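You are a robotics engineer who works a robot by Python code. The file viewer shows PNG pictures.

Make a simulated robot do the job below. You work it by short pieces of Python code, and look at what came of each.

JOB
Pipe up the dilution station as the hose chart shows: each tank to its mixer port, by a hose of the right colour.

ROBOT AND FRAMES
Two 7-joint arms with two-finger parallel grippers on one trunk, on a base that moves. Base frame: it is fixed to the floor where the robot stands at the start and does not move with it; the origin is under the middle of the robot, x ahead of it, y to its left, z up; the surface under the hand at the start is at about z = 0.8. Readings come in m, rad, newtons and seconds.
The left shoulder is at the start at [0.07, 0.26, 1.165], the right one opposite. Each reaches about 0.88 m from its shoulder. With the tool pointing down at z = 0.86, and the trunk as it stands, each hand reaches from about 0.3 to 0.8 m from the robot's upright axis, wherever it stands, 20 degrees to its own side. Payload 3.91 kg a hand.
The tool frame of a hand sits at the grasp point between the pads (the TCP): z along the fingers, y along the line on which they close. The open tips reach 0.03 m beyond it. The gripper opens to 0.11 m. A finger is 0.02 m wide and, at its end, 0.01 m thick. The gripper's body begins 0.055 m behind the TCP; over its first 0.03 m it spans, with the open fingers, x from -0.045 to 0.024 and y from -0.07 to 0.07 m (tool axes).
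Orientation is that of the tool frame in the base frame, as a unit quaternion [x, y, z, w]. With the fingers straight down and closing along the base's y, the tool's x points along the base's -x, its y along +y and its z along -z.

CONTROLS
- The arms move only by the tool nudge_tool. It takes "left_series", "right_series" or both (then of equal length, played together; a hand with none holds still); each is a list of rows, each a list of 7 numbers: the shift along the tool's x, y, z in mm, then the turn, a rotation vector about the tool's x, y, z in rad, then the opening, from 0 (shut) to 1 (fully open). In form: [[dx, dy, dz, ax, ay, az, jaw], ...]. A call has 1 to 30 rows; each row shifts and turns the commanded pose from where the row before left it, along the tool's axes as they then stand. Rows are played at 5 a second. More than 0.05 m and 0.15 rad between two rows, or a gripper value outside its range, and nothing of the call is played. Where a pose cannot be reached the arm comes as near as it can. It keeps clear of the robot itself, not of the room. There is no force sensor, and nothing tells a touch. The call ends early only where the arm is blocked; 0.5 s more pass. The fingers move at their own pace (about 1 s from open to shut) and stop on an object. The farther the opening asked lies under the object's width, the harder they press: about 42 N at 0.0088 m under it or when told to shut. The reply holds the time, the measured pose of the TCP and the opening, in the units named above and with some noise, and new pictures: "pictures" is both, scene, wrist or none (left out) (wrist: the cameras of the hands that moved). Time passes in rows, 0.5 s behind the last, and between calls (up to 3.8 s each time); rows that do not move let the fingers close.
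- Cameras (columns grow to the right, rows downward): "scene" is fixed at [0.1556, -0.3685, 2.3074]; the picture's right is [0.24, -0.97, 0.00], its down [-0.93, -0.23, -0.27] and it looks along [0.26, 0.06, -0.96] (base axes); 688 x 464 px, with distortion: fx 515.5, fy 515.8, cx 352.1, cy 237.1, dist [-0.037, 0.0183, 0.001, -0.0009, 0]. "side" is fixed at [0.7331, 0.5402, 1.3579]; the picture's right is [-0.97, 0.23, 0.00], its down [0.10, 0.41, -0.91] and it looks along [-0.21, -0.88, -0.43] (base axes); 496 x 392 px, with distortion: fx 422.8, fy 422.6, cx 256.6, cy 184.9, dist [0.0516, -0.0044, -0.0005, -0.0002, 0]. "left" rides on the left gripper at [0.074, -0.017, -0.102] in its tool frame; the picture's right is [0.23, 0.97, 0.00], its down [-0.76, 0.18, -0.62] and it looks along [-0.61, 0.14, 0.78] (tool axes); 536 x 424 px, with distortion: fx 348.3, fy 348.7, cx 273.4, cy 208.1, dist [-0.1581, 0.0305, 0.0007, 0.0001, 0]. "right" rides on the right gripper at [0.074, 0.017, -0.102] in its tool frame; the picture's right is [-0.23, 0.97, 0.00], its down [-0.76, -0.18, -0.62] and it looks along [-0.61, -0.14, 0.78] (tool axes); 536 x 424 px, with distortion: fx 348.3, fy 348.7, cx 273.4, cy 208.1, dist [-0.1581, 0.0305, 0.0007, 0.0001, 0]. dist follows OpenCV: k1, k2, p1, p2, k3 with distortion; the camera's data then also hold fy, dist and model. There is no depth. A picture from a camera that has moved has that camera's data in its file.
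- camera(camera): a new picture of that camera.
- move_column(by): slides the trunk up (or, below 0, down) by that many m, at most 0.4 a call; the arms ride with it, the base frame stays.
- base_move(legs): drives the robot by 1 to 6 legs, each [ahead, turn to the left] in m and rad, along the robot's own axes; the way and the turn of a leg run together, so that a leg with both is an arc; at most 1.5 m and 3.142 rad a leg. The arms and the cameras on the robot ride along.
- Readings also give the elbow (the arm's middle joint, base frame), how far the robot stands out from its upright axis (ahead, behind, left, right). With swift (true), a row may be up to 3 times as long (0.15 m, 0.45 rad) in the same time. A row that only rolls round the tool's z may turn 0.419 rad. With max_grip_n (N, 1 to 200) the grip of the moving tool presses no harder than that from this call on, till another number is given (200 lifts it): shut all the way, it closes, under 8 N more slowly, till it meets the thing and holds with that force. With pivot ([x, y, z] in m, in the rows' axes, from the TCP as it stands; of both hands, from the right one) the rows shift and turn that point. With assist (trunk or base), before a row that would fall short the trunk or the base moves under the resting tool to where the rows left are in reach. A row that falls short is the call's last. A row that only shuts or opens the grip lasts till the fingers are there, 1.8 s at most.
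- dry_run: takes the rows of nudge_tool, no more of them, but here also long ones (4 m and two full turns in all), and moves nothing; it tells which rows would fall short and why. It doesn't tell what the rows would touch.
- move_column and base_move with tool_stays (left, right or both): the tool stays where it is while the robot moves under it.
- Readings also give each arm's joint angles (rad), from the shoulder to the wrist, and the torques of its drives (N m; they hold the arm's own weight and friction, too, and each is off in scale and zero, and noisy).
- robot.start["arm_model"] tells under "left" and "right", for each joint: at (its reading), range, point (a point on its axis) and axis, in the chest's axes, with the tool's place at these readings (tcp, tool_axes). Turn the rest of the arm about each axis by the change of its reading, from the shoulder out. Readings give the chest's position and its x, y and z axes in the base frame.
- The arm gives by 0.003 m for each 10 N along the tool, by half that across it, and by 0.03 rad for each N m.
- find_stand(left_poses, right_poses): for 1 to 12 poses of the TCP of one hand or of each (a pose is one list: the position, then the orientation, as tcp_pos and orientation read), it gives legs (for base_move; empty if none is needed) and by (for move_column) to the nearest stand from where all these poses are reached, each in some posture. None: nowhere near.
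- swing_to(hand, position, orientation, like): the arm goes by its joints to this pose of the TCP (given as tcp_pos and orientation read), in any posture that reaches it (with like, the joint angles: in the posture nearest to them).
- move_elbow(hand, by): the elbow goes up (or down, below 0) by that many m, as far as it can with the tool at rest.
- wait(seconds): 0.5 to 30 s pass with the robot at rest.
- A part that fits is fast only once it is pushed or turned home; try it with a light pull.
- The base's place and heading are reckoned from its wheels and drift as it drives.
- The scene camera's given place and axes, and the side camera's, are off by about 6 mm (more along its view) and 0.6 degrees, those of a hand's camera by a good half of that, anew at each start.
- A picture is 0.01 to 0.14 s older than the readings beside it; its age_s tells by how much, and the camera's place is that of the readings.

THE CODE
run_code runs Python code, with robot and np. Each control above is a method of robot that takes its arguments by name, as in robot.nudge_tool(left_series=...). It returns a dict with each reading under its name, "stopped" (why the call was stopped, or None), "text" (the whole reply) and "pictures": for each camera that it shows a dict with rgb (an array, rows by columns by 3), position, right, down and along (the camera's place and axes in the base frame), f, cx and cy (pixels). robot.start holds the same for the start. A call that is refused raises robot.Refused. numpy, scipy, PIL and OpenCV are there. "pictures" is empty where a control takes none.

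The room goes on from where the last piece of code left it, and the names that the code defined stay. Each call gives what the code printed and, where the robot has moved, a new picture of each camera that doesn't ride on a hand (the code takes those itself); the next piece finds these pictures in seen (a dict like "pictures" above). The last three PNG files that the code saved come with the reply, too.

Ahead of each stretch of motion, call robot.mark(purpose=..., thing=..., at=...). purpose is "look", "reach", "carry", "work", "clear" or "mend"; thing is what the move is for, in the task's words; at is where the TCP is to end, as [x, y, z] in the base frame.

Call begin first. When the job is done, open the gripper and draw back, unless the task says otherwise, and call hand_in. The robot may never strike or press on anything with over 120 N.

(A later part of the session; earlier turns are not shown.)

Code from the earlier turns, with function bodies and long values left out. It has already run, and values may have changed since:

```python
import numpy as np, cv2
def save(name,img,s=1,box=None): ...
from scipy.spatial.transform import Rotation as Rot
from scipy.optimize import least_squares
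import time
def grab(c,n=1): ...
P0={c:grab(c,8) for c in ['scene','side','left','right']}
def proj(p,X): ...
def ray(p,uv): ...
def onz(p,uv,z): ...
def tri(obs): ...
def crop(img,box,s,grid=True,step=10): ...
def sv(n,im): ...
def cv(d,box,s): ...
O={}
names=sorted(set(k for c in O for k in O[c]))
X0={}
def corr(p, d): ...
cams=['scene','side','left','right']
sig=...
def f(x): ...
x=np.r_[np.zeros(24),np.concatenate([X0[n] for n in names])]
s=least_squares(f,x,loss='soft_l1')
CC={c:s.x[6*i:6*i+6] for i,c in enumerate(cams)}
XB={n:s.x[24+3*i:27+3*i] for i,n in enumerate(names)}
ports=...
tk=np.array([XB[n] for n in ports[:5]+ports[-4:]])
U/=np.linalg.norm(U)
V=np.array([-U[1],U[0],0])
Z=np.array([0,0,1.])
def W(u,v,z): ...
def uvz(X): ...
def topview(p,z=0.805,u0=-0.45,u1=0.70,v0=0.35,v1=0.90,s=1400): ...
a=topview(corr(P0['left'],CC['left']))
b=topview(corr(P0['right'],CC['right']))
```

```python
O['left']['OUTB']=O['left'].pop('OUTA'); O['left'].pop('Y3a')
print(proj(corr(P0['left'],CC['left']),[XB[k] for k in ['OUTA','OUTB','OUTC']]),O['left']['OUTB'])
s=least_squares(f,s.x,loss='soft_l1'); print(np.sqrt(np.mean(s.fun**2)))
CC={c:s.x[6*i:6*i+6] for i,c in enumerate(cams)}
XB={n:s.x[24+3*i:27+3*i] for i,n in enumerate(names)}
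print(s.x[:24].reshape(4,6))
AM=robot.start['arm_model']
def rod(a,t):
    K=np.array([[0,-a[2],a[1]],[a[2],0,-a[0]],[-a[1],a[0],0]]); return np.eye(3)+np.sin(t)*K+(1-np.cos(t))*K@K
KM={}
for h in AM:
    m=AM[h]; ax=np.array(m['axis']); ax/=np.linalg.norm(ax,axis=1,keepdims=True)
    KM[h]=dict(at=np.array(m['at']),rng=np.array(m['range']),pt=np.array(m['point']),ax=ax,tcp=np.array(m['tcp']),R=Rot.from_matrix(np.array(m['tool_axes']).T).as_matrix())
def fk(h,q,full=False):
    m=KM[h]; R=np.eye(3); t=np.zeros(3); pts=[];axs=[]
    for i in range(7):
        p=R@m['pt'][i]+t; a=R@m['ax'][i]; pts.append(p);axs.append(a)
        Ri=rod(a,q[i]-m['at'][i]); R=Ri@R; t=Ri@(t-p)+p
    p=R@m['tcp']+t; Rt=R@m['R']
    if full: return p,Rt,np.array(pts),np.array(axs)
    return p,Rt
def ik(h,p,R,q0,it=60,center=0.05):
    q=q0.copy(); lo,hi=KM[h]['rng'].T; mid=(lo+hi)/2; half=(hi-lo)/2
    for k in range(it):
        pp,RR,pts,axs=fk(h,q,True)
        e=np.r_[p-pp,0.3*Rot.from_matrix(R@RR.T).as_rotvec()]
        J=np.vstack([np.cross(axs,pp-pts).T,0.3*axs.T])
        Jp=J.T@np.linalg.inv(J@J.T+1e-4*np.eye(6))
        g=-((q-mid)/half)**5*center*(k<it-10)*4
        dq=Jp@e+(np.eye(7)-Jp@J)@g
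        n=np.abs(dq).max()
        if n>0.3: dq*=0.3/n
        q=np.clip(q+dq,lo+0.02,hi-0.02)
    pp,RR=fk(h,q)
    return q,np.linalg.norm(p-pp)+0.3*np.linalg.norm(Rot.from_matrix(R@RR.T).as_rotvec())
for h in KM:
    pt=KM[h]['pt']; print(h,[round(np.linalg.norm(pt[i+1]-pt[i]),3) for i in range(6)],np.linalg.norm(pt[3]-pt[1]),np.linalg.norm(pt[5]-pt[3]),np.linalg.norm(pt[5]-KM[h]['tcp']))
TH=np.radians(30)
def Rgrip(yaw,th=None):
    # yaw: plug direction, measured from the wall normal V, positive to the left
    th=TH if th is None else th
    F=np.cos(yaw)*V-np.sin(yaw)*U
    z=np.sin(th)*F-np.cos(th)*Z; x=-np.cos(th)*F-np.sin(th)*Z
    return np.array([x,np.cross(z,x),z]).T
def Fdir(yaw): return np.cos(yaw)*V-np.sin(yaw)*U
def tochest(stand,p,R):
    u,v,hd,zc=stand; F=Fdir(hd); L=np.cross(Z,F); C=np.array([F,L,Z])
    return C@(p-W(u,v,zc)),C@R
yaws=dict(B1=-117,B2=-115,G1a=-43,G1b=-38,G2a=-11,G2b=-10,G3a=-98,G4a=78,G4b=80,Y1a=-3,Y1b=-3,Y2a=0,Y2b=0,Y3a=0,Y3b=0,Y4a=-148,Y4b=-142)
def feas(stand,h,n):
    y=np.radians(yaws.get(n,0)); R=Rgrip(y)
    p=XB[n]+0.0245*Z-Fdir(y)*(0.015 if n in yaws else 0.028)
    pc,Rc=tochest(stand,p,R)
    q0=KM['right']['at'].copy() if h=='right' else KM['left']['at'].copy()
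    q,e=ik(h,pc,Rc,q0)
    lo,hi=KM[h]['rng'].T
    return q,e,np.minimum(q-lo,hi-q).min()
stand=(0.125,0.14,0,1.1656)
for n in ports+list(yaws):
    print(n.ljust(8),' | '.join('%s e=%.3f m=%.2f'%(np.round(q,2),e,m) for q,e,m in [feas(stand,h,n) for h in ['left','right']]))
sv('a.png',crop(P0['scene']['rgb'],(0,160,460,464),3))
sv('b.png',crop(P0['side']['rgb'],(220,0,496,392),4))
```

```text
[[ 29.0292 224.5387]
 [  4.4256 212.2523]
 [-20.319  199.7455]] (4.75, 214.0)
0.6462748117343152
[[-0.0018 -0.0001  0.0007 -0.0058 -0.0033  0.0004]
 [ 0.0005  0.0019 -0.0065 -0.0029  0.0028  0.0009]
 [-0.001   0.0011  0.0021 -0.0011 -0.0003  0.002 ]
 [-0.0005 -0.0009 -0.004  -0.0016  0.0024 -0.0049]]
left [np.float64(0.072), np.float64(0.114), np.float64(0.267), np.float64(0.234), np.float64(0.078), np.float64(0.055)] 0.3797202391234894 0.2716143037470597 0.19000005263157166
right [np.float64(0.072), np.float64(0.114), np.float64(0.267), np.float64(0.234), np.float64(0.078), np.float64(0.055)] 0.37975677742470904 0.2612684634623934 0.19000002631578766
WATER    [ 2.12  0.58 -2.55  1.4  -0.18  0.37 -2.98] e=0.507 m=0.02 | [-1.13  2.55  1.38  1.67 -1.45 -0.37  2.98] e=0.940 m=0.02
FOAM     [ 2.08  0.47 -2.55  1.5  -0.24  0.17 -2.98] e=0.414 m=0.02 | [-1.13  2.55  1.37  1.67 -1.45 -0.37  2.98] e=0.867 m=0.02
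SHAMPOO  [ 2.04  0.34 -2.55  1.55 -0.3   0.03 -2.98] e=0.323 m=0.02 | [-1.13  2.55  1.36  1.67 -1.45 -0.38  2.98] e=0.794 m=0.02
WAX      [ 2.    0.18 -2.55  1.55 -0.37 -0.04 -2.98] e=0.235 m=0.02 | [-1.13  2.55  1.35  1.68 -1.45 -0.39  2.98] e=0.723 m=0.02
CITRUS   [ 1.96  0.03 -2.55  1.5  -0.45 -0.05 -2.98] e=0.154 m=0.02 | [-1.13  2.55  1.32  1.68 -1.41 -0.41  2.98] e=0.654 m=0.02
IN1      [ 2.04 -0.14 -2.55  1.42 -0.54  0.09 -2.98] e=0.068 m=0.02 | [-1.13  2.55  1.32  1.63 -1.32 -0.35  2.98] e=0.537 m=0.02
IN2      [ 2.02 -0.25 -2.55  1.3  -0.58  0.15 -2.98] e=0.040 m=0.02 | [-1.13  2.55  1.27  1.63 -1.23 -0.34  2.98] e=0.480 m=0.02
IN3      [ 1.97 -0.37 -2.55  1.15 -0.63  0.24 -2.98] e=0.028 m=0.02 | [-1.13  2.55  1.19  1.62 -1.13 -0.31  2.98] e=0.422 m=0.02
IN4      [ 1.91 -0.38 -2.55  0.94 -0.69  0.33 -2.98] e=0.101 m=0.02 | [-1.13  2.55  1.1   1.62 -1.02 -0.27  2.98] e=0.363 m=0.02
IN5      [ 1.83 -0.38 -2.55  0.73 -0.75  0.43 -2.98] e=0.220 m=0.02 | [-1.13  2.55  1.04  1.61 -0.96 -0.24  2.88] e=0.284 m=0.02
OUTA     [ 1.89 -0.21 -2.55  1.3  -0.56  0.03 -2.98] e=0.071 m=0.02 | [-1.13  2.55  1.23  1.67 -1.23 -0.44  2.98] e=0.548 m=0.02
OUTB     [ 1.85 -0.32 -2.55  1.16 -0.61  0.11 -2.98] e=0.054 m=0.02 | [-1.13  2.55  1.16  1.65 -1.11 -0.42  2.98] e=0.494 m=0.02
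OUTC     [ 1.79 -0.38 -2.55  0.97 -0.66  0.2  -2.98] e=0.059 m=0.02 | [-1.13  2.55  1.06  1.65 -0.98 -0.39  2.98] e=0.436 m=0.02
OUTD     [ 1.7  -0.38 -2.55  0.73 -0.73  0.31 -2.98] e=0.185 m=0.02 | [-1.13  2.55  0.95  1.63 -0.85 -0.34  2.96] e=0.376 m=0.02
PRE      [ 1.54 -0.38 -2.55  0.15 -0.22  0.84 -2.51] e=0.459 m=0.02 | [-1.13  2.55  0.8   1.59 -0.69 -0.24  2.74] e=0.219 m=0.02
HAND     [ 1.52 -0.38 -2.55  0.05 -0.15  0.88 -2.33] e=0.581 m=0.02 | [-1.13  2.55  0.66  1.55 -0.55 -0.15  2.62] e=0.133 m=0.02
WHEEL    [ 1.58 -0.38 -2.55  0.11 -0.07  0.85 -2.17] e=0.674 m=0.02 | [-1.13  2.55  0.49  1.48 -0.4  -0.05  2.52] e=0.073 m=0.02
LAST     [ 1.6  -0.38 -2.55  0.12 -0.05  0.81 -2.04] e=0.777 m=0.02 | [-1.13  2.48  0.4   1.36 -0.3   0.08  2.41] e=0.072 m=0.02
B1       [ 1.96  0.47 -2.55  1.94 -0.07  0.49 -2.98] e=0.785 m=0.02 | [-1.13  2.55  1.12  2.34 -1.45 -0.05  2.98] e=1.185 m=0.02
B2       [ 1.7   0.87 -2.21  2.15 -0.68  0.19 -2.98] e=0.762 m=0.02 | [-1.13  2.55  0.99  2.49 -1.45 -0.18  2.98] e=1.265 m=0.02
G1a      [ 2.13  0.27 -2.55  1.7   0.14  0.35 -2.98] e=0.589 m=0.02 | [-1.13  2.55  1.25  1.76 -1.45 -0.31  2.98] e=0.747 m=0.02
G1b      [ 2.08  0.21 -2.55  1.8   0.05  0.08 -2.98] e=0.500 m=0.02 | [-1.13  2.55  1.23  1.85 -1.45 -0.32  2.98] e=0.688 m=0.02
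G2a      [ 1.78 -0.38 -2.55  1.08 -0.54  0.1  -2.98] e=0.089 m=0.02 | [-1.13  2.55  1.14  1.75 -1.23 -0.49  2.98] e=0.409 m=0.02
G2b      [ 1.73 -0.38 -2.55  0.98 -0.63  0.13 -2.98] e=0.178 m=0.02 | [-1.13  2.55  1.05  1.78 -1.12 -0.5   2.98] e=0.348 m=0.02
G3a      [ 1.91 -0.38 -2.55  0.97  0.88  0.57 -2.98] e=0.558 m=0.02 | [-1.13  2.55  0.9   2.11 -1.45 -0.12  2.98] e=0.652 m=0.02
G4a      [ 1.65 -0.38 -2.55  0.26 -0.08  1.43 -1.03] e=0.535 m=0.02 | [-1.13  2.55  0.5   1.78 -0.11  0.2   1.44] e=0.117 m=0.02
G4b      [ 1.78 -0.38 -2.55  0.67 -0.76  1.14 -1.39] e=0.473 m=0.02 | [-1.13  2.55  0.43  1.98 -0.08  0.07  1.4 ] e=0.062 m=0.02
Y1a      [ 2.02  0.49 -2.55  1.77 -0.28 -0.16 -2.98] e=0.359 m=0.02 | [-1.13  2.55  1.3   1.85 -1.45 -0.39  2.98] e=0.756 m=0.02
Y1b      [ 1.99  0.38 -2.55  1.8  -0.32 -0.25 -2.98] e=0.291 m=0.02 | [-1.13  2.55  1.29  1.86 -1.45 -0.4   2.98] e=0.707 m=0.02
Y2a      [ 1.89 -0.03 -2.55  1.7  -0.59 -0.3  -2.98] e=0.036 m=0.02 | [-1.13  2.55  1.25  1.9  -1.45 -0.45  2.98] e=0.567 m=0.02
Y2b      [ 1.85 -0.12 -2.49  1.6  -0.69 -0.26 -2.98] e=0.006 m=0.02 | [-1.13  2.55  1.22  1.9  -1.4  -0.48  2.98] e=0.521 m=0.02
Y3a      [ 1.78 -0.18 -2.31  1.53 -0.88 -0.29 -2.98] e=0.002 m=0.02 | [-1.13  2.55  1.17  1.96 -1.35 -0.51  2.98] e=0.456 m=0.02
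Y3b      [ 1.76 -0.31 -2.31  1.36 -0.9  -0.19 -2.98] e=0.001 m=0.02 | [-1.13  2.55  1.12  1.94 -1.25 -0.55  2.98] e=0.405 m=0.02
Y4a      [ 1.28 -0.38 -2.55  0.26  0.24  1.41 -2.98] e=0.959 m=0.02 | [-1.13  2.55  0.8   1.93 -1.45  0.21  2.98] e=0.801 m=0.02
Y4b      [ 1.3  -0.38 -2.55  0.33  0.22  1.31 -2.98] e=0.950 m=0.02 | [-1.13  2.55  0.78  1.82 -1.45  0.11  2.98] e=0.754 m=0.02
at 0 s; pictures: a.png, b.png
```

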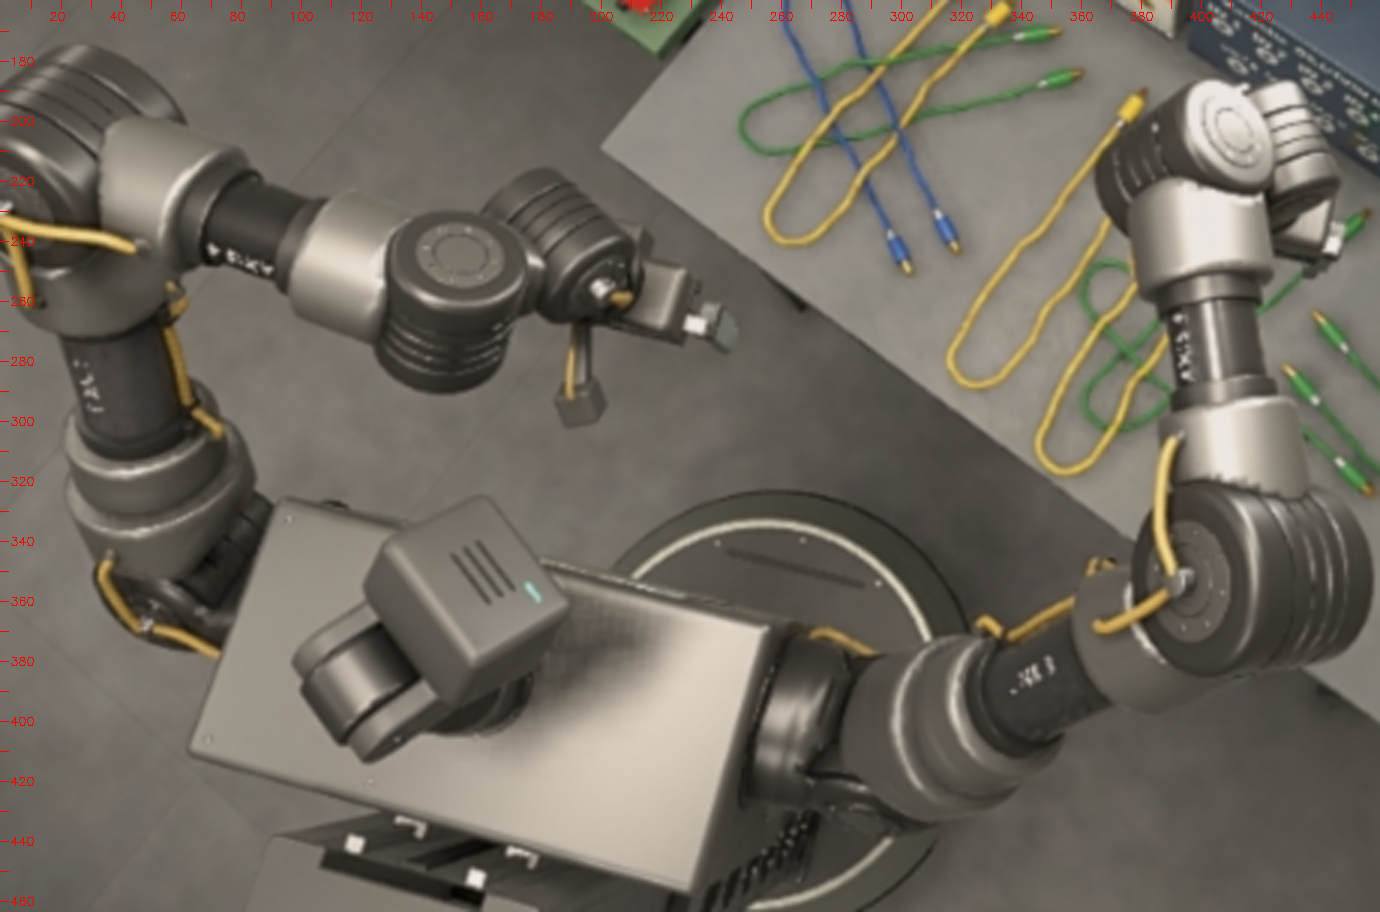

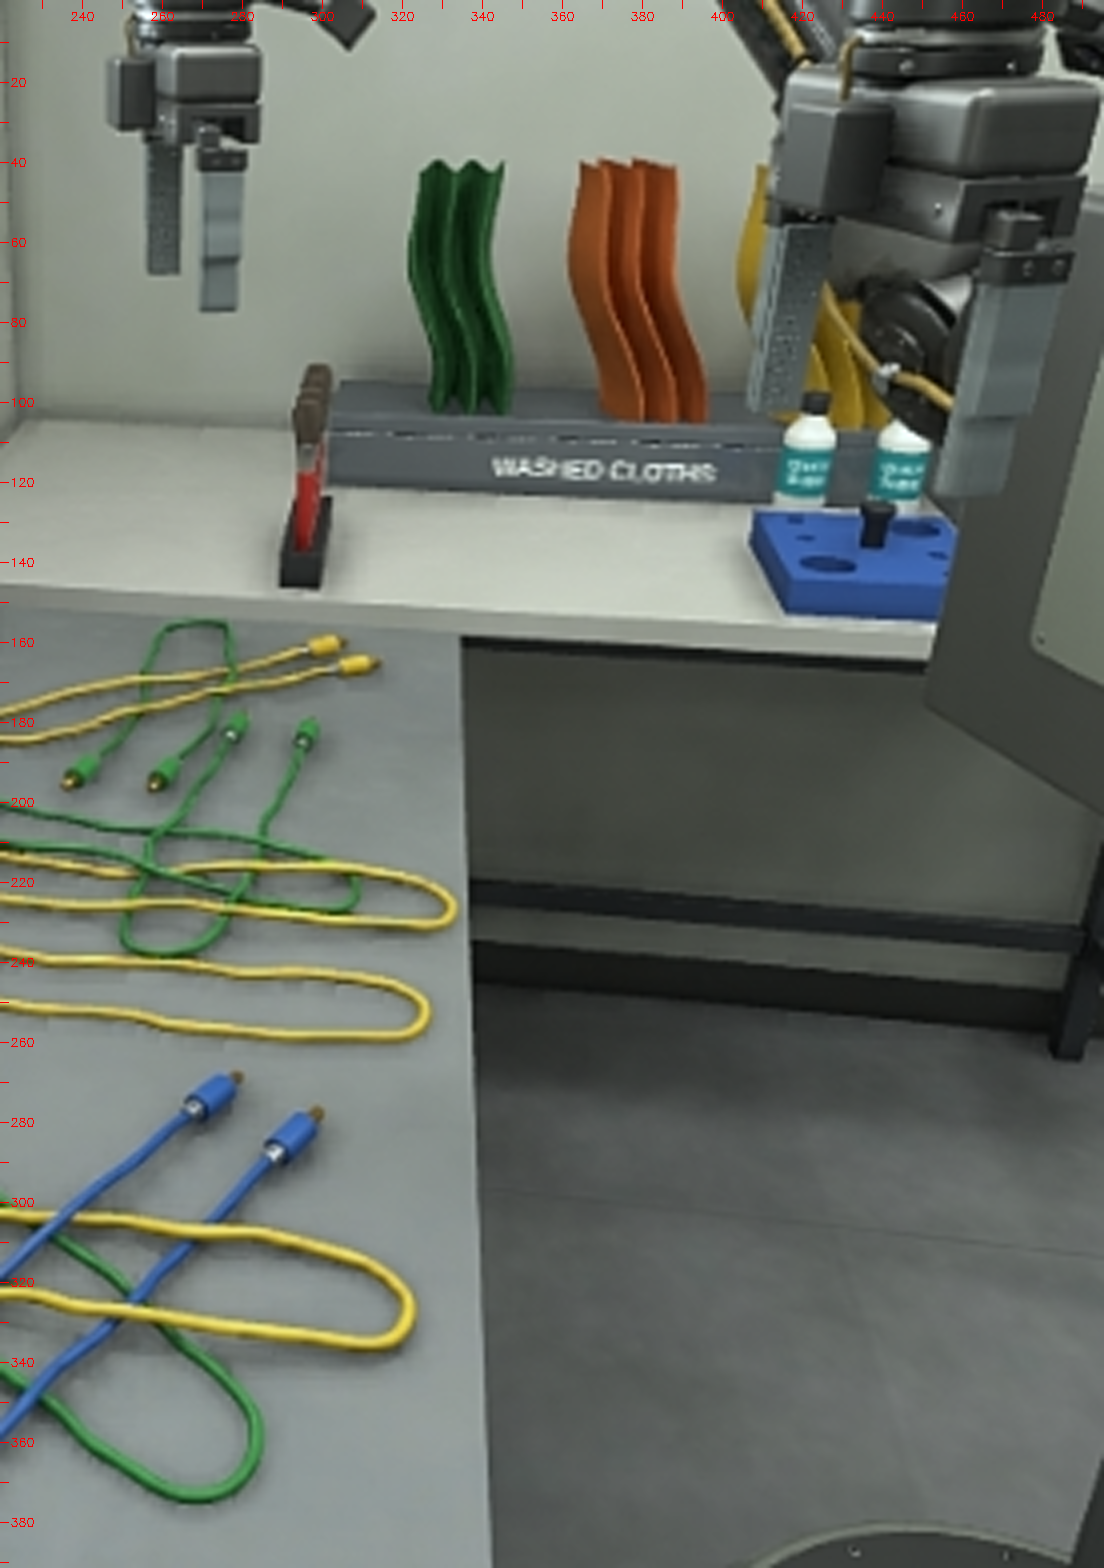

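```python
def fkb(h,Q):
    m=KM[h]; N=len(Q); R=np.tile(np.eye(3),(N,1,1)); t=np.zeros((N,3)); pts=np.zeros((N,7,3)); axs=np.zeros((N,7,3))
    for i in range(7):
        pts[:,i]=R@m['pt'][i]+t; axs[:,i]=R@m['ax'][i]
        a=m['ax'][i]; K=np.array([[0,-a[2],a[1]],[a[2],0,-a[0]],[-a[1],a[0],0]]); d=(Q[:,i]-m['at'][i])[:,None,None]
        Ri=np.eye(3)+np.sin(d)*K+(1-np.cos(d))*(K@K)
        ti=m['pt'][i]-Ri@m['pt'][i]
        t=t+np.einsum('nij,nj->ni',R,ti); R=R@Ri
    return R@m['tcp']+t,R@m['R'],pts,axs
def ikb(h,p,R,Q,it=80,cen=0.0):
    lo,hi=KM[h]['rng'].T; Q=Q.copy(); mid=(lo+hi)/2; half=(hi-lo)/2
    for k in range(it):
        pp,RR,pts,axs=fkb(h,Q)
        e=np.c_[p-pp,0.3*Rot.from_matrix(R@RR.transpose(0,2,1)).as_rotvec()]
        J=np.concatenate([np.cross(axs,pp[:,None]-pts),0.3*axs],2).transpose(0,2,1)
        for rep in range(2):
            Jp=J.transpose(0,2,1)@np.linalg.inv(J@J.transpose(0,2,1)+2e-4*np.eye(6))
            dq=np.einsum('nij,nj->ni',Jp,e)
            if cen and k<it-15:
                g=-cen*((Q-mid)/half)**7
                dq+=g-np.einsum('nij,nj->ni',Jp@J,g)
            if rep==0:
                blk=((Q<=lo+0.011)&(dq<0))|((Q>=hi-0.011)&(dq>0)); J=J*(~blk)[:,None,:]
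        n=np.abs(dq).max(1,keepdims=True); dq*=np.minimum(1,0.4/(n+1e-9))
        Q=np.clip(Q+dq,lo+0.01,hi-0.01)
    pp,RR,pts,axs=fkb(h,Q)
    e=np.linalg.norm(p-pp,axis=1)+0.3*np.linalg.norm(Rot.from_matrix(R@RR.transpose(0,2,1)).as_rotvec(),axis=1)
    return Q,e,np.minimum(Q-lo,hi-Q).min(1),pts
rng=np.random.default_rng(0)
def pose_of(n,th=None,flip=False):
    y=np.radians(yaws.get(n,0)); R=Rgrip(y,th)
    p=XB[n]+0.0245*Z-Fdir(y)*(0.015 if n in yaws else 0.028)
    if flip: R=R@np.diag([-1,-1,1])
    return p,R
def best(stand,h,p,R,N=40):
    pc,Rc=tochest(stand,p,R); lo,hi=KM[h]['rng'].T
    Q,e,m,pts=ikb(h,pc,Rc,rng.uniform(lo,hi,(N,7)),cen=0.3)
    ok=e<0.002
    if not ok.any(): return None,e.min()
    i=np.argmax(np.where(ok,m,-1)); return Q[i],m[i],pts[i,3]
stand=(0.125,0.14,0,1.1656)
t=time.time()
for n in ports+list(yaws):
    out=[]
    for h in ['left','right']:
        b=best(stand,h,*pose_of(n))
        out.append(('-- %.3f'%b[1]).ljust(70) if b[0] is None else ('%s m=%.2f el=%s'%(np.round(b[0],1),b[1],np.round(b[2],2))).ljust(70))
    print(n.ljust(8),' | '.join(out))
print(time.time()-t)
```

```text
WATER    [ 1.5  0.9 -1.6  1.3 -0.9 -0.2  1.9] m=0.52 el=[ 0.33  0.54 -0.03]     | -- 0.334                                                              
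FOAM     [ 1.4  0.8 -1.5  1.4 -1.1 -0.4  2. ] m=0.42 el=[ 0.35  0.51 -0.05]     | -- 0.260                                                              
SHAMPOO  [ 1.4  0.7 -1.5  1.4 -1.1 -0.4  2.2] m=0.36 el=[ 0.38  0.47 -0.04]     | -- 0.182                                                              
WAX      [ 0.6 -0.  -0.1  1.6  0.1 -1.7  0. ] m=0.33 el=[ 0.32  0.26 -0.28]     | -- 0.109                                                              
CITRUS   [ 0.7 -0.  -0.3  1.5 -0.  -1.7  0.3] m=0.34 el=[ 0.33  0.24 -0.28]     | -- 0.041                                                              
IN1      [ 0.8 -0.2 -0.3  1.4 -0.3 -1.8  0.6] m=0.24 el=[ 0.36  0.19 -0.23]     | [ 1.4 -0.3 -1.2  0.7 -1.3 -0.8  2.3] m=0.13 el=[ 0.43 -0.14 -0.03]    
IN2      [ 0.9 -0.2 -0.6  1.3  0.4 -1.7  0.2] m=0.22 el=[ 0.37  0.17 -0.21]     | [ 0.9 -0.2 -0.6  1.3  0.2 -1.7  0.5] m=0.17 el=[ 0.37 -0.16 -0.21]    
IN3      [ 1.5 -0.2 -1.4  0.9 -1.3 -0.6  2.5] m=0.12 el=[ 0.44  0.17 -0.01]     | [ 0.9 -0.1 -0.6  1.4  0.3 -1.8  0.2] m=0.25 el=[ 0.37 -0.19 -0.22]    
IN4      [ 1.4 -0.3 -0.9  0.6 -1.2 -1.   2.1] m=0.08 el=[ 0.42  0.12 -0.05]     | [ 0.8 -0.1 -0.4  1.5 -0.  -1.8  0.4] m=0.23 el=[ 0.36 -0.21 -0.24]    
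IN5      -- 0.023                                                               | [ 1.6  0.3 -1.7  1.4 -1.3 -0.4  2.6] m=0.22 el=[ 0.44 -0.35  0.02]    
OUTA     [ 0.8 -0.1 -0.4  1.2 -0.9 -1.6  1.2] m=0.27 el=[ 0.37  0.2  -0.23]     | [ 1.3 -0.2 -1.1  0.8 -1.2 -1.   2.1] m=0.23 el=[ 0.43 -0.17 -0.1 ]    
OUTB     [ 1.  -0.2 -0.6  1.  -1.1 -1.4  1.6] m=0.24 el=[ 0.39  0.18 -0.18]     | [ 0.9 -0.1 -0.5  1.1 -1.  -1.5  1.5] m=0.26 el=[ 0.38 -0.19 -0.21]    
OUTC     [ 1.2 -0.2 -1.   0.7 -1.1 -1.1  2. ] m=0.17 el=[ 0.42  0.15 -0.1 ]     | [ 0.7 -0.1 -0.5  1.4  0.2 -1.6  0.3] m=0.29 el=[ 0.34 -0.2  -0.26]    
OUTD     [ 1.1 -0.4 -0.8  0.7 -0.7 -1.3  1.4] m=0.04 el=[ 0.39  0.11 -0.13]     | [ 0.7 -0.1 -0.5  1.4  0.6 -1.6 -0.1] m=0.34 el=[ 0.34 -0.22 -0.27]    
PRE      -- 0.103                                                               | [ 0.6 -0.   0.   1.5 -0.3 -1.7  0.3] m=0.33 el=[ 0.32 -0.25 -0.28]    
HAND     -- 0.180                                                               | [ 1.4  0.7 -1.5  1.4 -1.1 -0.4  2.2] m=0.36 el=[ 0.38 -0.47 -0.04]    
WHEEL    -- 0.259                                                               | [ 1.5  0.8 -1.6  1.4 -1.  -0.3  2.1] m=0.47 el=[ 0.35 -0.51 -0.03]    
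LAST     -- 0.335                                                               | [ 1.4  0.9 -1.5  1.2 -1.  -0.2  1.8] m=0.50 el=[ 0.33 -0.54 -0.04]    
B1       [ 1.4  0.8 -1.7  2.  -1.   0.2  0.7] m=0.43 el=[ 0.35  0.51 -0.04]     | -- 0.194                                                              
B2       [ 1.4  0.9 -1.7  2.1 -1.   0.1  0.7] m=0.37 el=[ 0.31  0.55 -0.05]     | -- 0.216                                                              
G1a      [ 1.4  0.8 -1.6  1.6 -0.9 -0.2  1.6] m=0.58 el=[ 0.36  0.5  -0.06]     | -- 0.172                                                              
G1b      [ 1.3  0.7 -1.5  1.7 -1.  -0.4  1.8] m=0.51 el=[ 0.37  0.48 -0.08]     | -- 0.099                                                              
G2a      [ 1.2 -0.2 -1.1  0.9 -1.1 -0.9  2. ] m=0.20 el=[ 0.41  0.16 -0.12]     | [ 0.7  0.  -0.6  1.5  0.1 -1.7  0.7] m=0.34 el=[ 0.32 -0.24 -0.28]    
G2b      [ 1.1 -0.3 -0.9  0.8 -0.9 -1.2  1.7] m=0.08 el=[ 0.39  0.12 -0.15]     | [ 0.6  0.1 -0.5  1.6  0.  -1.7  0.6] m=0.31 el=[ 0.3  -0.27 -0.3 ]    
G3a      [ 1.3 -0.4 -1.6  1.  -1.  -0.   1.2] m=0.01 el=[ 0.4   0.09 -0.08]     | [ 1.8  0.2 -2.3  1.9 -1.3  0.1 -1.4] m=0.14 el=[ 0.44 -0.31  0.06]    
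G4a      -- 0.172                                                               | [ 1.4  0.8 -1.6  1.7 -0.9  0.1  1.1] m=0.53 el=[ 0.36 -0.5  -0.06]    
G4b      -- 0.171                                                               | [ 1.4  0.9 -1.7  1.9 -0.9 -0.   1.2] m=0.57 el=[ 0.33 -0.53 -0.05]    
Y1a      [ 1.3  0.9 -1.5  1.7 -1.  -0.5  2.2] m=0.42 el=[ 0.33  0.52 -0.07]     | -- 0.183                                                              
Y1b      [ 1.4  0.7 -1.6  1.7 -1.  -0.6  2.4] m=0.42 el=[ 0.36  0.49 -0.05]     | -- 0.128                                                              
Y2a      [ 0.5  0.  -0.5  1.7  0.1 -1.7  0.4] m=0.30 el=[ 0.28  0.25 -0.32]     | [ 0.8 -0.3 -0.8  1.2 -0.4 -1.6  1.2] m=0.12 el=[ 0.34 -0.13 -0.24]    
Y2b      [ 0.6 -0.  -0.6  1.6 -0.1 -1.7  0.7] m=0.31 el=[ 0.29  0.23 -0.3 ]     | [ 0.7 -0.2 -0.8  1.4 -0.  -1.6  0.8] m=0.22 el=[ 0.32 -0.17 -0.27]    
Y3a      [ 0.6 -0.1 -0.7  1.6 -0.2 -1.7  0.9] m=0.29 el=[ 0.3  0.2 -0.3]        | [ 0.6 -0.1 -0.8  1.6  0.1 -1.7  0.7] m=0.29 el=[ 0.31 -0.21 -0.29]    
Y3b      [ 0.7 -0.2 -0.8  1.5 -0.  -1.7  0.8] m=0.24 el=[ 0.32  0.18 -0.28]     | [ 0.6 -0.  -0.7  1.7  0.1 -1.7  0.5] m=0.28 el=[ 0.29 -0.24 -0.31]    
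Y4a      -- 0.220                                                               | [ 1.8  0.7 -2.3  1.9 -1.4  0.2 -1. ] m=0.09 el=[ 0.37 -0.49  0.04]    
Y4b      -- 0.249                                                               | [ 1.6 -0.3  2.   1.8  0.8  0.4 -0.6] m=0.07 el=[ 0.44 -0.16  0.01]    
5.655534982681274
at 0 s; pictures: none, as the robot has not moved
```

```python
def onplane(p,uv,n,d):
    r=ray(p,uv); t=(d-p['position']@n)/(r@n); return p['position']+r*t[:,None]
S0=corr(P0['side'],CC['side']); C0=corr(P0['scene'],CC['scene']); R0=corr(P0['right'],CC['right']); L0=corr(P0['left'],CC['left'])
print('chest',onplane(S0,[(451,174),(495,203),(463,80)],np.array([0,1,0.]),0.187))
print('chest top',onz(C0,[(255,368),(92,326),(63,409),(229,456)],1.165+0.1))
print('base',onz(C0,[(255,323),(205,350),(322,370)],0.25))
print('mixer face',uvz(onplane(R0,[(196,168),(352,189),(174.5,238.5),(373,263)],V,0.8513)))
print('tank face',uvz(onplane(S0,[(32,314),(55,283),(48,383)],V,0.8513)))
print('port ring',uvz(onplane(R0,[(268.2,217.5),(285,217.5),(273,217.5),(279.8,217.5)],V,0.8513)))
yaws['G3b']=-96; XB['G3b']=W(0.41,0.53,0.808)
def pose_of(n,th=np.radians(40),flip=True):
    y=np.radians(yaws.get(n,0)); R=Rgrip(y,th)
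    p=XB[n]+0.023*Z-Fdir(y)*(0.017 if n in yaws else 0.03)
    if flip: R=R@np.diag([-1,-1,1])
    return p,R
def best2(stand,h,p,R,N=14,flip=True):
    pc,Rc=tochest(stand,p,R); lo,hi=KM[h]['rng'].T
    Q0=np.array([1.3,0.5,-1.4,1.4,-0.8,-0.6,0])+rng.normal(0,0.35,(N,7)); Q0[:,6]=rng.uniform(-2.5,2.5,N)
    Q,e,m,pts=ikb(h,pc,Rc,np.clip(Q0,lo,hi),it=45,cen=0.3)
    m=np.minimum(m,(pts[:,3,2]+stand[3]-0.92)*4)
    ok=e<0.002
    if not ok.any(): return None,-e.min()
    i=np.argmax(np.where(ok,m,-1)); return Q[i],m[i],pts[i,3]
def table(stand,**kw):
    print(stand)
    for n in ports+list(yaws):
        out=[]
        for h in ['left','right']:
            b=best2(stand,h,*pose_of(n,**kw))
            out.append(('-- %.3f'%b[1]).ljust(70) if b[0] is None else ('%s m=%.2f el=%s'%(np.round(b[0],1),b[1],np.round(b[2],2))).ljust(70))
        print(n.ljust(8),' | '.join(out))
table((0.125,0.17,0,1.1656))
table((0.10,0.17,np.radians(15),1.1656))
```

```text
[ 1.3  0.9 -1.6  1.8 -0.6 -0.2 -1.6] m=0.70 el=[ 0.32  0.54 -0.07]     | -- -0.164                                                             
G1b      [ 1.2  0.8 -1.6  1.9 -0.7 -0.5 -1.4] m=0.58 el=[ 0.33  0.52 -0.09]     | -- -0.089                                                             
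G2a      [ 1.1 -0.1 -1.3  1.2 -1.1 -1.1 -0.9] m=0.30 el=[ 0.41  0.19 -0.15]     | [ 1.6  0.1 -2.   1.6 -1.2 -0.7  0.1] m=0.24 el=[ 0.45 -0.27 -0.02]    
G2b      [ 1.  -0.2 -1.1  1.1 -0.9 -1.3 -1.3] m=0.18 el=[ 0.38  0.15 -0.18]     | [ 1.6  0.2 -2.   1.7 -1.2 -0.8  0.1] m=0.26 el=[ 0.44 -0.32 -0.02]    
G3a      [ 1.2 -0.3 -1.6  1.3 -0.9 -0.1 -1.9] m=0.14 el=[ 0.41  0.13 -0.12]     | [ 1.8  0.  -2.4  1.9 -1.4  0.2  1.9] m=0.10 el=[ 0.45 -0.25  0.05]    
G4a      -- -0.193                                                              | [ 1.3  0.9 -1.7  1.8 -0.7  0.1 -2.1] m=0.69 el=[ 0.32 -0.54 -0.07]    
G4b      -- -0.203                                                              | [ 1.   1.  -1.2  2.  -0.9 -0.  -2.1] m=0.50 el=[ 0.27 -0.56 -0.12]    
Y1a      [ 1.1  1.  -1.4  1.9 -0.8 -0.8 -1. ] m=0.60 el=[ 0.29  0.56 -0.09]     | -- -0.150                                                             
Y1b      [ 1.3  0.8 -1.6  1.9 -0.9 -0.8 -0.8] m=0.57 el=[ 0.33  0.52 -0.08]     | -- -0.096                                                             
Y2a      [ 1.5  0.2 -2.   1.8 -1.2 -0.8 -0. ] m=0.28 el=[ 0.44  0.33 -0.02]     | [ 1.4 -0.3 -1.7  1.2 -1.3 -0.8 -0.1] m=0.12 el=[ 0.42 -0.13 -0.07]    
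Y2b      [ 1.6  0.1 -2.   1.7 -1.2 -0.8  0.1] m=0.26 el=[ 0.45  0.27 -0.02]     | [ 1.5 -0.2 -1.9  1.4 -1.3 -0.7  0. ] m=0.20 el=[ 0.43 -0.16 -0.04]    
Y3a      [ 1.6 -0.1 -2.   1.7 -1.3 -0.7  0.2] m=0.21 el=[ 0.44  0.2  -0.01]     | [ 1.6 -0.1 -2.   1.7 -1.3 -0.7  0.2] m=0.21 el=[ 0.44 -0.2  -0.01]    
Y3b      [ 1.5 -0.2 -2.   1.5 -1.3 -0.7  0.2] m=0.18 el=[ 0.43  0.15 -0.02]     | [ 1.6  0.1 -2.   1.8 -1.2 -0.8  0.2] m=0.24 el=[ 0.45 -0.25 -0.01]    
Y4a      -- -0.204                                                              | [ 1.8  0.6 -2.4  1.9 -1.4  0.3  2.1] m=0.07 el=[ 0.39 -0.46  0.04]    
Y4b      -- -0.230                                                              | [ 1.8  0.6 -2.5  1.8 -1.4  0.3  1.9] m=0.03 el=[ 0.39 -0.46  0.04]    
G3b      [ 1.2 -0.3 -1.5  1.4 -0.9 -0.3 -1.8] m=0.15 el=[ 0.4   0.14 -0.14]     | [ 1.8  0.  -2.4  2.2 -1.3  0.1  2.1] m=0.12 el=[ 0.45 -0.24  0.05]    
(0.1, 0.17, np.float64(0.2617993877991494), 1.1656)
WATER    [ 1.4  0.6 -1.6  1.3 -0.7 -0.3 -1.3] m=0.72 el=[ 0.4   0.45 -0.05]     | -- -0.283                                                             
FOAM     [ 1.4  0.5 -1.7  1.4 -0.8 -0.4 -1.1] m=0.68 el=[ 0.41  0.41 -0.05]     | -- -0.081                                                             
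SHAMPOO  [ 1.5  0.3 -1.8  1.4 -0.8 -0.5 -0.9] m=0.65 el=[ 0.43  0.36 -0.03]     | [ 1.2 -0.4 -1.   0.6 -0.4 -1.3 -1.5] m=0.01 el=[ 0.39 -0.09 -0.12]    
WAX      [ 1.5  0.2 -1.8  1.4 -0.9 -0.6 -0.8] m=0.57 el=[ 0.45  0.3  -0.03]     | [ 1.1 -0.2 -0.9  1.  -1.  -1.5 -1.1] m=0.23 el=[ 0.4  -0.17 -0.16]    
CITRUS   [ 1.4  0.  -1.5  1.3 -1.  -0.7 -0.8] m=0.42 el=[ 0.44  0.24 -0.07]     | [ 1.6 -0.1 -2.   1.3 -1.2 -0.5  0. ] m=0.22 el=[ 0.45 -0.21  0.  ]    
IN1      [ 1.5 -0.2 -1.5  1.1 -1.2 -0.7 -0.7] m=0.20 el=[ 0.43  0.15 -0.03]     | [ 1.8  0.1 -2.1  1.7 -1.2 -0.5  0.2] m=0.24 el=[ 0.44 -0.29  0.08]    
IN2      [ 1.4 -0.3 -1.4  0.9 -1.2 -0.8 -0.8] m=0.06 el=[ 0.41  0.1  -0.04]     | [ 1.8  0.3 -2.1  1.8 -1.2 -0.5  0.2] m=0.24 el=[ 0.43 -0.34  0.09]    
IN3      -- -0.031                                                              | [ 1.8  0.4 -2.1  1.9 -1.2 -0.6  0.1] m=0.24 el=[ 0.42 -0.39  0.08]    
IN4      -- -0.081                                                              | [ 1.8  0.6 -2.   2.  -1.2 -0.6  0. ] m=0.24 el=[ 0.39 -0.45  0.07]    
IN5      -- -0.129                                                              | [ 1.8  0.8 -2.   2.  -1.2 -0.7 -0.1] m=0.26 el=[ 0.36 -0.5   0.06]    
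OUTA     [ 1.3 -0.3 -1.4  1.  -1.  -0.9 -1. ] m=0.15 el=[ 0.41  0.14 -0.1 ]     | [ 1.7  0.2 -2.   1.6 -1.2 -0.6  0.1] m=0.24 el=[ 0.44 -0.32  0.02]    
OUTB     [ 1.1 -0.4 -1.1  0.9 -0.8 -1.1 -1.4] m=0.02 el=[ 0.38  0.09 -0.13]     | [ 1.7  0.4 -2.   1.8 -1.2 -0.7  0.1] m=0.25 el=[ 0.43 -0.37  0.02]    
OUTC     -- -0.043                                                              | [ 1.6  0.5 -2.   1.9 -1.2 -0.8 -0. ] m=0.27 el=[ 0.41 -0.43  0.01]    
OUTD     -- -0.089                                                              | [ 1.6  0.7 -1.9  1.9 -1.2 -0.8 -0.2] m=0.30 el=[ 0.38 -0.48 -0.01]    
PRE      -- -0.199                                                              | [ 1.4  1.1 -1.7  2.  -1.  -0.8 -0.6] m=0.44 el=[ 0.28 -0.58 -0.03]    
HAND     -- -0.272                                                              | [ 1.2  1.3 -1.5  1.9 -0.9 -0.7 -0.9] m=0.57 el=[ 0.2  -0.61 -0.04]    
WHEEL    -- -0.349                                                              | [ 0.8  1.4 -1.   1.8 -0.8 -0.5 -1.1] m=0.67 el=[ 0.14 -0.63 -0.05]    
LAST     -- -0.435                                                              | [ 0.8  1.5 -1.1  1.7 -0.6 -0.3 -1.3] m=0.82 el=[ 0.11 -0.64 -0.02]    
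B1       [ 1.5  0.4 -1.9  1.8 -0.8  0.5 -2.5] m=0.50 el=[ 0.42  0.39 -0.03]     | -- -0.149                                                             
B2       [ 1.5  0.6 -1.9  1.9 -0.8  0.4 -2.5] m=0.53 el=[ 0.4   0.44 -0.04]     | -- -0.125                                                             
G1a      [ 1.4  0.4 -1.8  1.5 -0.6 -0.1 -1.6] m=0.74 el=[ 0.42  0.4  -0.06]     | -- -0.016                                                             
G1b      [ 1.4  0.4 -1.7  1.7 -0.7 -0.4 -1.5] m=0.67 el=[ 0.42  0.38 -0.08]     | [ 0.9 -0.2 -1.   1.1 -0.1 -2.  -1.2] m=0.01 el=[ 0.36 -0.15 -0.22]    
G2a      -- -0.039                                                              | [ 1.6  0.4 -2.2  1.9 -1.3 -0.8  0.5] m=0.17 el=[ 0.43 -0.39  0.01]    
G2b      -- -0.069                                                              | [ 1.6  0.6 -2.2  2.  -1.3 -0.9  0.4] m=0.17 el=[ 0.4  -0.45  0.  ]    
G3a      -- -0.185                                                              | [ 1.7  0.4 -2.5  2.2 -1.4  0.   2.1] m=0.06 el=[ 0.42 -0.39  0.04]    
G4a      -- -0.309                                                              | [ 0.5  1.3 -0.7  2.  -0.9  0.1 -2.2] m=0.51 el=[ 0.15 -0.62 -0.11]    
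G4b      -- -0.301                                                              | [ 0.7  1.4 -1.1  2.2 -0.6  0.  -2.1] m=0.33 el=[ 0.13 -0.63 -0.05]    
Y1a      [ 1.4  0.5 -1.8  1.7 -0.7 -0.6 -1. ] m=0.73 el=[ 0.41  0.42 -0.06]     | -- -0.016                                                             
Y1b      [ 1.4  0.4 -1.7  1.7 -0.8 -0.7 -0.9] m=0.64 el=[ 0.42  0.39 -0.07]     | [ 0.9 -0.3 -1.1  1.1 -0.4 -1.6 -1.5] m=0.13 el=[ 0.37 -0.13 -0.2 ]    
Y2a      [ 1.4 -0.  -1.8  1.5 -1.1 -0.8 -0.4] m=0.35 el=[ 0.44  0.21 -0.07]     | [ 1.6 -0.1 -2.1  1.7 -1.3 -0.6  0.5] m=0.17 el=[ 0.45 -0.21  0.01]    
Y2b      [ 1.  -0.1 -1.2  1.3 -1.2 -1.2 -0.9] m=0.26 el=[ 0.39  0.18 -0.18]     | [ 1.7  0.1 -2.2  1.8 -1.3 -0.7  0.5] m=0.18 el=[ 0.45 -0.25  0.02]    
Y3a      [ 1.2 -0.3 -1.5  1.3 -1.3 -1.1 -0.6] m=0.11 el=[ 0.4   0.12 -0.13]     | [ 1.7  0.1 -2.3  2.  -1.3 -0.7  0.7] m=0.16 el=[ 0.45 -0.28  0.03]    
Y3b      [ 0.9 -0.4 -1.2  1.2 -0.6 -1.4 -1.5] m=0.04 el=[ 0.34  0.1  -0.22]     | [ 1.7  0.3 -2.3  2.1 -1.3 -0.8  0.6] m=0.16 el=[ 0.44 -0.34  0.02]    
Y4a      -- -0.352                                                              | [ 1.8  1.1 -2.5  2.1 -1.5  0.2  2.1] m=0.01 el=[ 0.26 -0.59  0.03]    
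Y4b      -- -0.382                                                              | -- -0.018                                                             
G3b      -- -0.135                                                              | [ 1.7  0.3 -2.5  2.4 -1.4 -0.1  2.4] m=0.08 el=[ 0.43 -0.37  0.02]
at 0 s; pictures: none, as the robot has not moved
```

```python
print('chest',onplane(S0,[(451,174),(495,203),(463,80)],np.array([0,1,0.]),0.187))
print('chest top',onz(C0,[(255,368),(92,326),(63,409),(229,456)],1.165+0.1))
print('base',onz(C0,[(255,323),(205,350),(322,370)],0.25))
print('mixer face',uvz(onplane(R0,[(196,168),(352,189),(174.5,238.5),(373,263)],V,0.8513)))
print('tank face',uvz(onplane(S0,[(32,314),(55,283),(48,383)],V,0.8513)))
print('port ring',uvz(onplane(R0,[(268.2,217.5),(285,217.5),(273,217.5),(279.8,217.5)],V,0.8513)))
need={'left':['WATER','FOAM','SHAMPOO','WAX','IN1','IN3','OUTA','B1','B2','Y1a','Y1b','G1a','Y3a'],'right':['CITRUS','IN2','IN4','IN5','OUTB','HAND','LAST','G1b','G2a','G3a','G3b','G4a','G4b','Y4a','Y4b']}
print(need)
for st in [(0.125,0.2,0,1.17),(0.125,0.2,0,1.25),(0.125,0.2,0,1.32),(0.125,0.2,0.15,1.25),(0.08,0.2,0,1.25),(0.08,0.2,0.15,1.25),(0.08,0.24,0,1.28),(0.05,0.2,0,1.25)]:
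    print(st,' | '.join(' '.join('%5.2f'%best2(st,h,*pose_of(n))[1] for n in need[h]) for h in need))
```

```text
chest [[0.4322 0.187  1.1729]
 [0.3662 0.187  1.1297]
 [0.4422 0.187  1.2733]]
chest top [[ 0.1278 -0.1735  1.265 ]
 [ 0.1261  0.1705  1.265 ]
 [-0.0378  0.1674  1.265 ]
 [-0.0394 -0.1719  1.265 ]]
base [[ 0.267   0.0645  0.25  ]
 [ 0.1188  0.225   0.25  ]
 [ 0.1563 -0.2395  0.25  ]]
mixer face [[0.3012 0.8513 0.8062]
 [0.0248 0.8513 0.8043]
 [0.2995 0.8513 0.9794]
 [0.026  0.8513 0.982 ]]
tank face [[-0.372   0.8513  0.9405]
 [-0.3151  0.8513  0.949 ]
 [-0.3773  0.8513  0.8125]]
port ring [[0.1751 0.8513 0.9122]
 [0.1495 0.8513 0.9072]
 [0.1678 0.8513 0.9108]
 [0.1575 0.8513 0.9088]]
{'left': ['WATER', 'FOAM', 'SHAMPOO', 'WAX', 'IN1', 'IN3', 'OUTA', 'B1', 'B2', 'Y1a', 'Y1b', 'G1a', 'Y3a'], 'right': ['CITRUS', 'IN2', 'IN4', 'IN5', 'OUTB', 'HAND', 'LAST', 'G1b', 'G2a', 'G3a', 'G3b', 'G4a', 'G4b', 'Y4a', 'Y4b']}
(0.125, 0.2, 0, 1.17)  0.78  0.69  0.56  0.46  0.29  0.25  0.30  0.42  0.27  0.51  0.47  0.62  0.18 |  0.08  0.26  0.30  0.31  0.28  0.59  0.78 -0.08  0.21  0.11  0.12  0.59  0.40  0.07  0.04
(0.125, 0.2, 0, 1.25)  0.96  0.85  0.80  0.69  0.32  0.31  0.45  0.38  0.35  0.65  0.62  0.77  0.21 |  0.09  0.34  0.33  0.38  0.47  0.80  0.97 -0.08  0.28  0.08  0.08  0.75  0.57  0.09  0.07
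(0.125, 0.2, 0, 1.32)  1.07  1.00  0.95  0.94  0.47  0.37  0.59  0.26  0.22  0.83  0.80  0.89  0.55 |  0.02  0.45  0.58  0.55  0.52  0.95  1.07 -0.10  0.66  0.06  0.06  0.72  0.67  0.11  0.09
(0.125, 0.2, 0.15, 1.25)  0.92  0.89  0.82  0.73  0.38  0.19  0.41  0.36  0.35  0.78  0.75  0.83  0.37 |  0.28  0.24  0.28  0.30  0.31  0.67  0.86 -0.03  0.20  0.08  0.08  0.64  0.47  0.08  0.06
(0.08, 0.2, 0, 1.25)  0.89  0.81  0.73  0.60  0.30  0.25  0.47  0.46  0.43  0.63  0.63  0.75  0.27 |  0.21  0.30  0.38  0.41  0.44  0.82  0.99 -0.03  0.33  0.07  0.07  0.74  0.61  0.07  0.05
(0.08, 0.2, 0.15, 1.25)  0.90  0.85  0.76  0.65  0.31  0.09  0.30  0.44  0.45  0.77  0.76  0.81  0.29 |  0.38  0.26  0.30  0.35  0.34  0.70  0.95  0.09  0.23  0.06  0.06  0.67  0.52  0.06  0.04
(0.08, 0.24, 0, 1.28)  0.80  0.73  0.71  0.64  0.27  0.27  0.49  0.41  0.37  0.58  0.57  0.69  0.35 |  0.23  0.26  0.33  0.39  0.47  0.74  0.98 -0.03  0.44  0.07  0.05  0.70  0.57  0.09  0.07
(0.05, 0.2, 0, 1.25)  0.85  0.80  0.69  0.55  0.33  0.18  0.40  0.52  0.44  0.63  0.64  0.75  0.32 |  0.28  0.32  0.39  0.43  0.46  0.85  1.00  0.01  0.39  0.06  0.06  0.70  0.64  0.06  0.04
at 0 s; pictures: none, as the robot has not moved
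```

```python
need={'left':['WATER','IN1','IN3','OUTA','B1','B2','Y1b','Y3a','G3a'],'right':['WAX','CITRUS','IN2','OUTB','LAST','G1b','Y2b','G3a','G3b','G4b','Y4a','Y4b']}
print(need)
for st in [(0.0,0.2,0,1.25),(0.03,0.2,0,1.25),(0.03,0.2,0,1.3),(0.05,0.2,0.1,1.28),(0.05,0.17,0.1,1.25),(0.08,0.2,0.1,1.28),(0.08,0.2,0.25,1.28),(0.0,0.2,-0.15,1.28),(0.05,0.2,-0.25,1.28),(0.05,0.2,-0.45,1.28),(0.05,0.22,0.1,1.34)]:
    print(str(st).ljust(26),' | '.join(' '.join('%5.2f'%best2(st,h,*pose_of(n),N=20)[1] for n in need[h]) for h in need))
```

```text
{'left': ['WATER', 'IN1', 'IN3', 'OUTA', 'B1', 'B2', 'Y1b', 'Y3a', 'G3a'], 'right': ['WAX', 'CITRUS', 'IN2', 'OUTB', 'LAST', 'G1b', 'Y2b', 'G3a', 'G3b', 'G4b', 'Y4a', 'Y4b']}
(0.0, 0.2, 0, 1.25)         0.81  0.29  0.07  0.28  0.60  0.45  0.61  0.25 -0.10 |  0.22  0.40  0.34  0.53  1.00  0.16  0.31  0.05  0.04  0.58  0.04  0.03
(0.03, 0.2, 0, 1.25)        0.83  0.33  0.12  0.35  0.55  0.44  0.65  0.29 -0.08 |  0.14  0.34  0.33  0.49  1.00  0.07  0.29  0.06  0.05  0.63  0.05  0.04
(0.03, 0.2, 0, 1.3)         0.94  0.40  0.13  0.36  0.45  0.43  0.76  0.32 -0.08 |  0.11  0.34  0.43  0.72  1.05  0.03  0.60  0.06  0.04  0.56  0.08  0.07
(0.05, 0.2, 0.1, 1.28)      0.95  0.33  0.08  0.29  0.45  0.45  0.79  0.28 -0.09 |  0.19  0.41  0.32  0.51  1.09  0.10  0.45  0.06  0.05  0.61  0.07  0.06
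(0.05, 0.17, 0.1, 1.25)     0.89  0.30  0.03  0.25  0.50  0.50  0.79  0.25 -0.09 |  0.18  0.39  0.33  0.50  1.02  0.10  0.35  0.06  0.05  0.66  0.05  0.03
(0.08, 0.2, 0.1, 1.28)      0.97  0.40  0.16  0.36  0.40  0.39  0.78  0.35 -0.07 |  0.10  0.33  0.29  0.54  1.04 -0.00  0.44  0.06  0.06  0.61  0.08  0.07
(0.08, 0.2, 0.25, 1.28)     0.94  0.24 -0.01  0.18  0.39  0.37  0.78  0.20 -0.12 |  0.31  0.50  0.24  0.38  0.96  0.20  0.30  0.06  0.05  0.54  0.08  0.06
(0.0, 0.2, -0.15, 1.28)     0.74  0.42  0.23  0.46  0.55  0.42  0.62  0.36 -0.05 |  0.01  0.24  0.48  0.63  0.94 -0.01  0.55  0.05  0.05  0.55  0.06  0.05
(0.05, 0.2, -0.25, 1.28)    0.73  0.23  0.41  0.45  0.44  0.36  0.51  0.29  0.20 | -0.09 -0.01  0.33  0.40  0.96 -0.10  0.34  0.05  0.05  0.61  0.07  0.04
(0.05, 0.2, -0.45, 1.28)    0.63  0.17  0.28  0.25  0.36  0.27  0.40  0.28  0.46 | -0.16 -0.09  0.09  0.13  0.50 -0.16  0.13  0.08  0.03  0.61  0.05  0.04
(0.05, 0.22, 0.1, 1.34)     1.02  0.38  0.10  0.29  0.37  0.33  0.82  0.27 -0.10 |  0.18  0.39  0.60  0.82  1.17  0.06  0.66  0.06  0.04  0.52  0.13  0.12
at 0 s; pictures: none, as the robot has not moved
```

```python
def sols(stand,h,p,R,N=150,k=3):
    pc,Rc=tochest(stand,p,R); lo,hi=KM[h]['rng'].T
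    Q,e,m,pts=ikb(h,pc,Rc,rng.uniform(lo,hi,(N,7)),cen=0.3,it=70)
    out=[]
    for i in np.argsort(-np.where(e<0.002,m,-1)):
        if e[i]>=0.002: break
        if all(np.abs(Q[i]-o[0]).max()>0.8 for o in out): out.append((Q[i],m[i],pts[i,3]))
        if len(out)>=k: break
    return out
for st in [(0.05,0.2,0.1,1.28),(0.05,0.2,0.1,1.40),(0.05,0.1,0.0,1.34)]:
  for th in [40,30]:
    for n in ['G3a','Y4a']:
        for o in sols(st,'right',*pose_of(n,np.radians(th)),k=2): print(st,th,n,np.round(o[0],2),'%.2f'%o[1],np.round(o[2],2))
```

```text
(0.05, 0.2, 0.1, 1.28) 40 G3a [ 1.43  0.33 -2.45  1.9  -1.41 -0.23  1.91] 0.06 [ 0.43 -0.37 -0.07]
(0.05, 0.2, 0.1, 1.28) 40 Y4a [ 1.3  -0.13  2.12  1.79  0.72  0.23  2.65] 0.27 [ 0.43 -0.24 -0.12]
(0.05, 0.2, 0.1, 1.28) 40 Y4a [ 1.37  0.92 -2.28  1.71 -1.39 -0.    1.92] 0.07 [ 0.31 -0.55 -0.07]
(0.05, 0.2, 0.1, 1.28) 30 G3a [ 1.44  0.51 -2.35  1.98 -1.37 -0.34  1.8 ] 0.10 [ 0.41 -0.42 -0.07]
(0.05, 0.2, 0.1, 1.28) 30 Y4a [ 1.35 -0.07  2.15  1.88  0.74  0.04  2.53] 0.33 [ 0.44 -0.26 -0.1 ]
(0.05, 0.2, 0.1, 1.28) 30 Y4a [ 1.35  1.08 -2.16  1.82 -1.34 -0.14  1.89] 0.12 [ 0.26 -0.58 -0.06]
(0.05, 0.2, 0.1, 1.4) 40 G3a [ 0.1   0.5  -0.69  1.6  -0.   -1.91 -0.74] 0.10 [ 0.13 -0.42 -0.34]
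(0.05, 0.2, 0.1, 1.4) 40 G3a [ 1.09  0.33 -2.29  1.43 -1.39 -0.4   1.62] 0.07 [ 0.39 -0.36 -0.19]
(0.05, 0.2, 0.1, 1.4) 40 Y4a [ 1.13 -0.    2.36  1.42  0.51  0.33  2.8 ] 0.21 [ 0.4  -0.28 -0.18]
(0.05, 0.2, 0.1, 1.4) 40 Y4a [ 0.99  0.77 -2.06  1.25 -1.3  -0.07  1.7 ] 0.17 [ 0.3  -0.5  -0.17]
(0.05, 0.2, 0.1, 1.4) 30 G3a [-0.01  0.45 -0.46  1.68 -0.01 -1.81 -0.89] 0.20 [ 0.09 -0.41 -0.35]
(0.05, 0.2, 0.1, 1.4) 30 G3a [ 1.08  0.5  -2.14  1.55 -1.32 -0.52  1.5 ] 0.15 [ 0.37 -0.42 -0.18]
(0.05, 0.2, 0.1, 1.4) 30 Y4a [ 0.93  0.93 -1.9   1.41 -1.22 -0.22  1.68] 0.25 [ 0.27 -0.55 -0.16]
(0.05, 0.2, 0.1, 1.4) 30 Y4a [ 1.11 -0.02  2.25  1.52  0.67  0.07  2.78] 0.22 [ 0.4  -0.28 -0.18]
(0.05, 0.1, 0.0, 1.34) 40 G3a [ 1.26  0.18 -2.29  1.14 -1.42 -0.21  1.29] 0.05 [ 0.42 -0.3  -0.13]
(0.05, 0.1, 0.0, 1.34) 40 G3a [ 0.42  0.37 -0.75  1.4   0.03 -1.96 -0.96] 0.05 [ 0.24 -0.38 -0.32]
(0.05, 0.1, 0.0, 1.34) 40 Y4a [ 1.32 -0.04  2.37  1.2   0.51  0.69  2.79] 0.19 [ 0.43 -0.27 -0.12]
(0.05, 0.1, 0.0, 1.34) 40 Y4a [ 1.01 -0.08  1.54  0.9   1.37  0.26 -2.87] 0.09 [ 0.39 -0.26 -0.2 ]
(0.05, 0.1, 0.0, 1.34) 30 G3a [ 1.28  0.33 -2.17  1.28 -1.33 -0.28  1.24] 0.13 [ 0.42 -0.36 -0.12]
(0.05, 0.1, 0.0, 1.34) 30 G3a [ 0.34  0.34 -0.52  1.48  0.01 -1.9  -1.07] 0.11 [ 0.21 -0.37 -0.33]
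(0.05, 0.1, 0.0, 1.34) 30 Y4a [ 1.34 -0.05  2.3   1.32  0.63  0.44  2.78] 0.22 [ 0.43 -0.26 -0.11]
(0.05, 0.1, 0.0, 1.34) 30 Y4a [ 1.25  0.65 -2.12  1.13 -1.31  0.05  1.56] 0.15 [ 0.36 -0.47 -0.12]
at 0 s; pictures: none, as the robot has not moved
```

```python
print({k:robot.start[k] for k in ['right_tcp_pos','right_orientation','right_joint angles','chest position']})
for i in range(6):
    p=robot.camera(camera='right')['pictures']['right']; print(np.array(p['position']).tolist(),p['right'].tolist(),p['along'].tolist(),p['age_s'])
import inspect
print([m for m in dir(robot) if not m.startswith('_')])
r=robot.dry_run(right_series=[[0,0,50,0,0,0,1]]); print(r)
r=robot.find_stand(right_poses=[list(pose_of('LAST')[0])+list(Rot.from_matrix(pose_of('LAST')[1]).as_quat())]); print(r)
```

```text
{'right_tcp_pos': [0.4746, -0.4186, 1.2058], 'right_orientation': [0.0, 1.0, 0.0, -0.001], 'right_joint angles': [-0.403, 2.56, 0.513, 1.621, -1.363, 0.867, 2.187], 'chest position': [-0.0001, 0.0004, 1.1656]}
[0.4006, -0.402, 1.3056] [0.2268, 0.974, 0.0005] [0.6073, -0.141, -0.7818] 0.035
[0.4006, -0.402, 1.3056] [0.2268, 0.974, 0.0005] [0.6073, -0.141, -0.7818] 0.035
[0.4006, -0.402, 1.3056] [0.2268, 0.974, 0.0005] [0.6073, -0.141, -0.7818] 0.035
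[0.4006, -0.402, 1.3056] [0.2268, 0.974, 0.0005] [0.6073, -0.141, -0.7818] 0.035
[0.4006, -0.402, 1.3056] [0.2268, 0.974, 0.0005] [0.6073, -0.141, -0.7818] 0.035
[0.4006, -0.402, 1.3056] [0.2268, 0.974, 0.0005] [0.6073, -0.141, -0.7818] 0.035
['Refused', 'start']
{'stopped': None, 'text': 'every row is in reach', 'every row is in reach': '', 'pictures': {}}
{'stopped': None, 'text': 'legs: [[0.0, -0.464], [0.1677, 0.0], [0.0, 0.464]]\nby: 0.0', 'legs': [[0.0, -0.464], [0.1677, 0.0], [0.0, 0.464]], 'by': 0.0, 'pictures': {}}
at 0 s; pictures: scene, side
```

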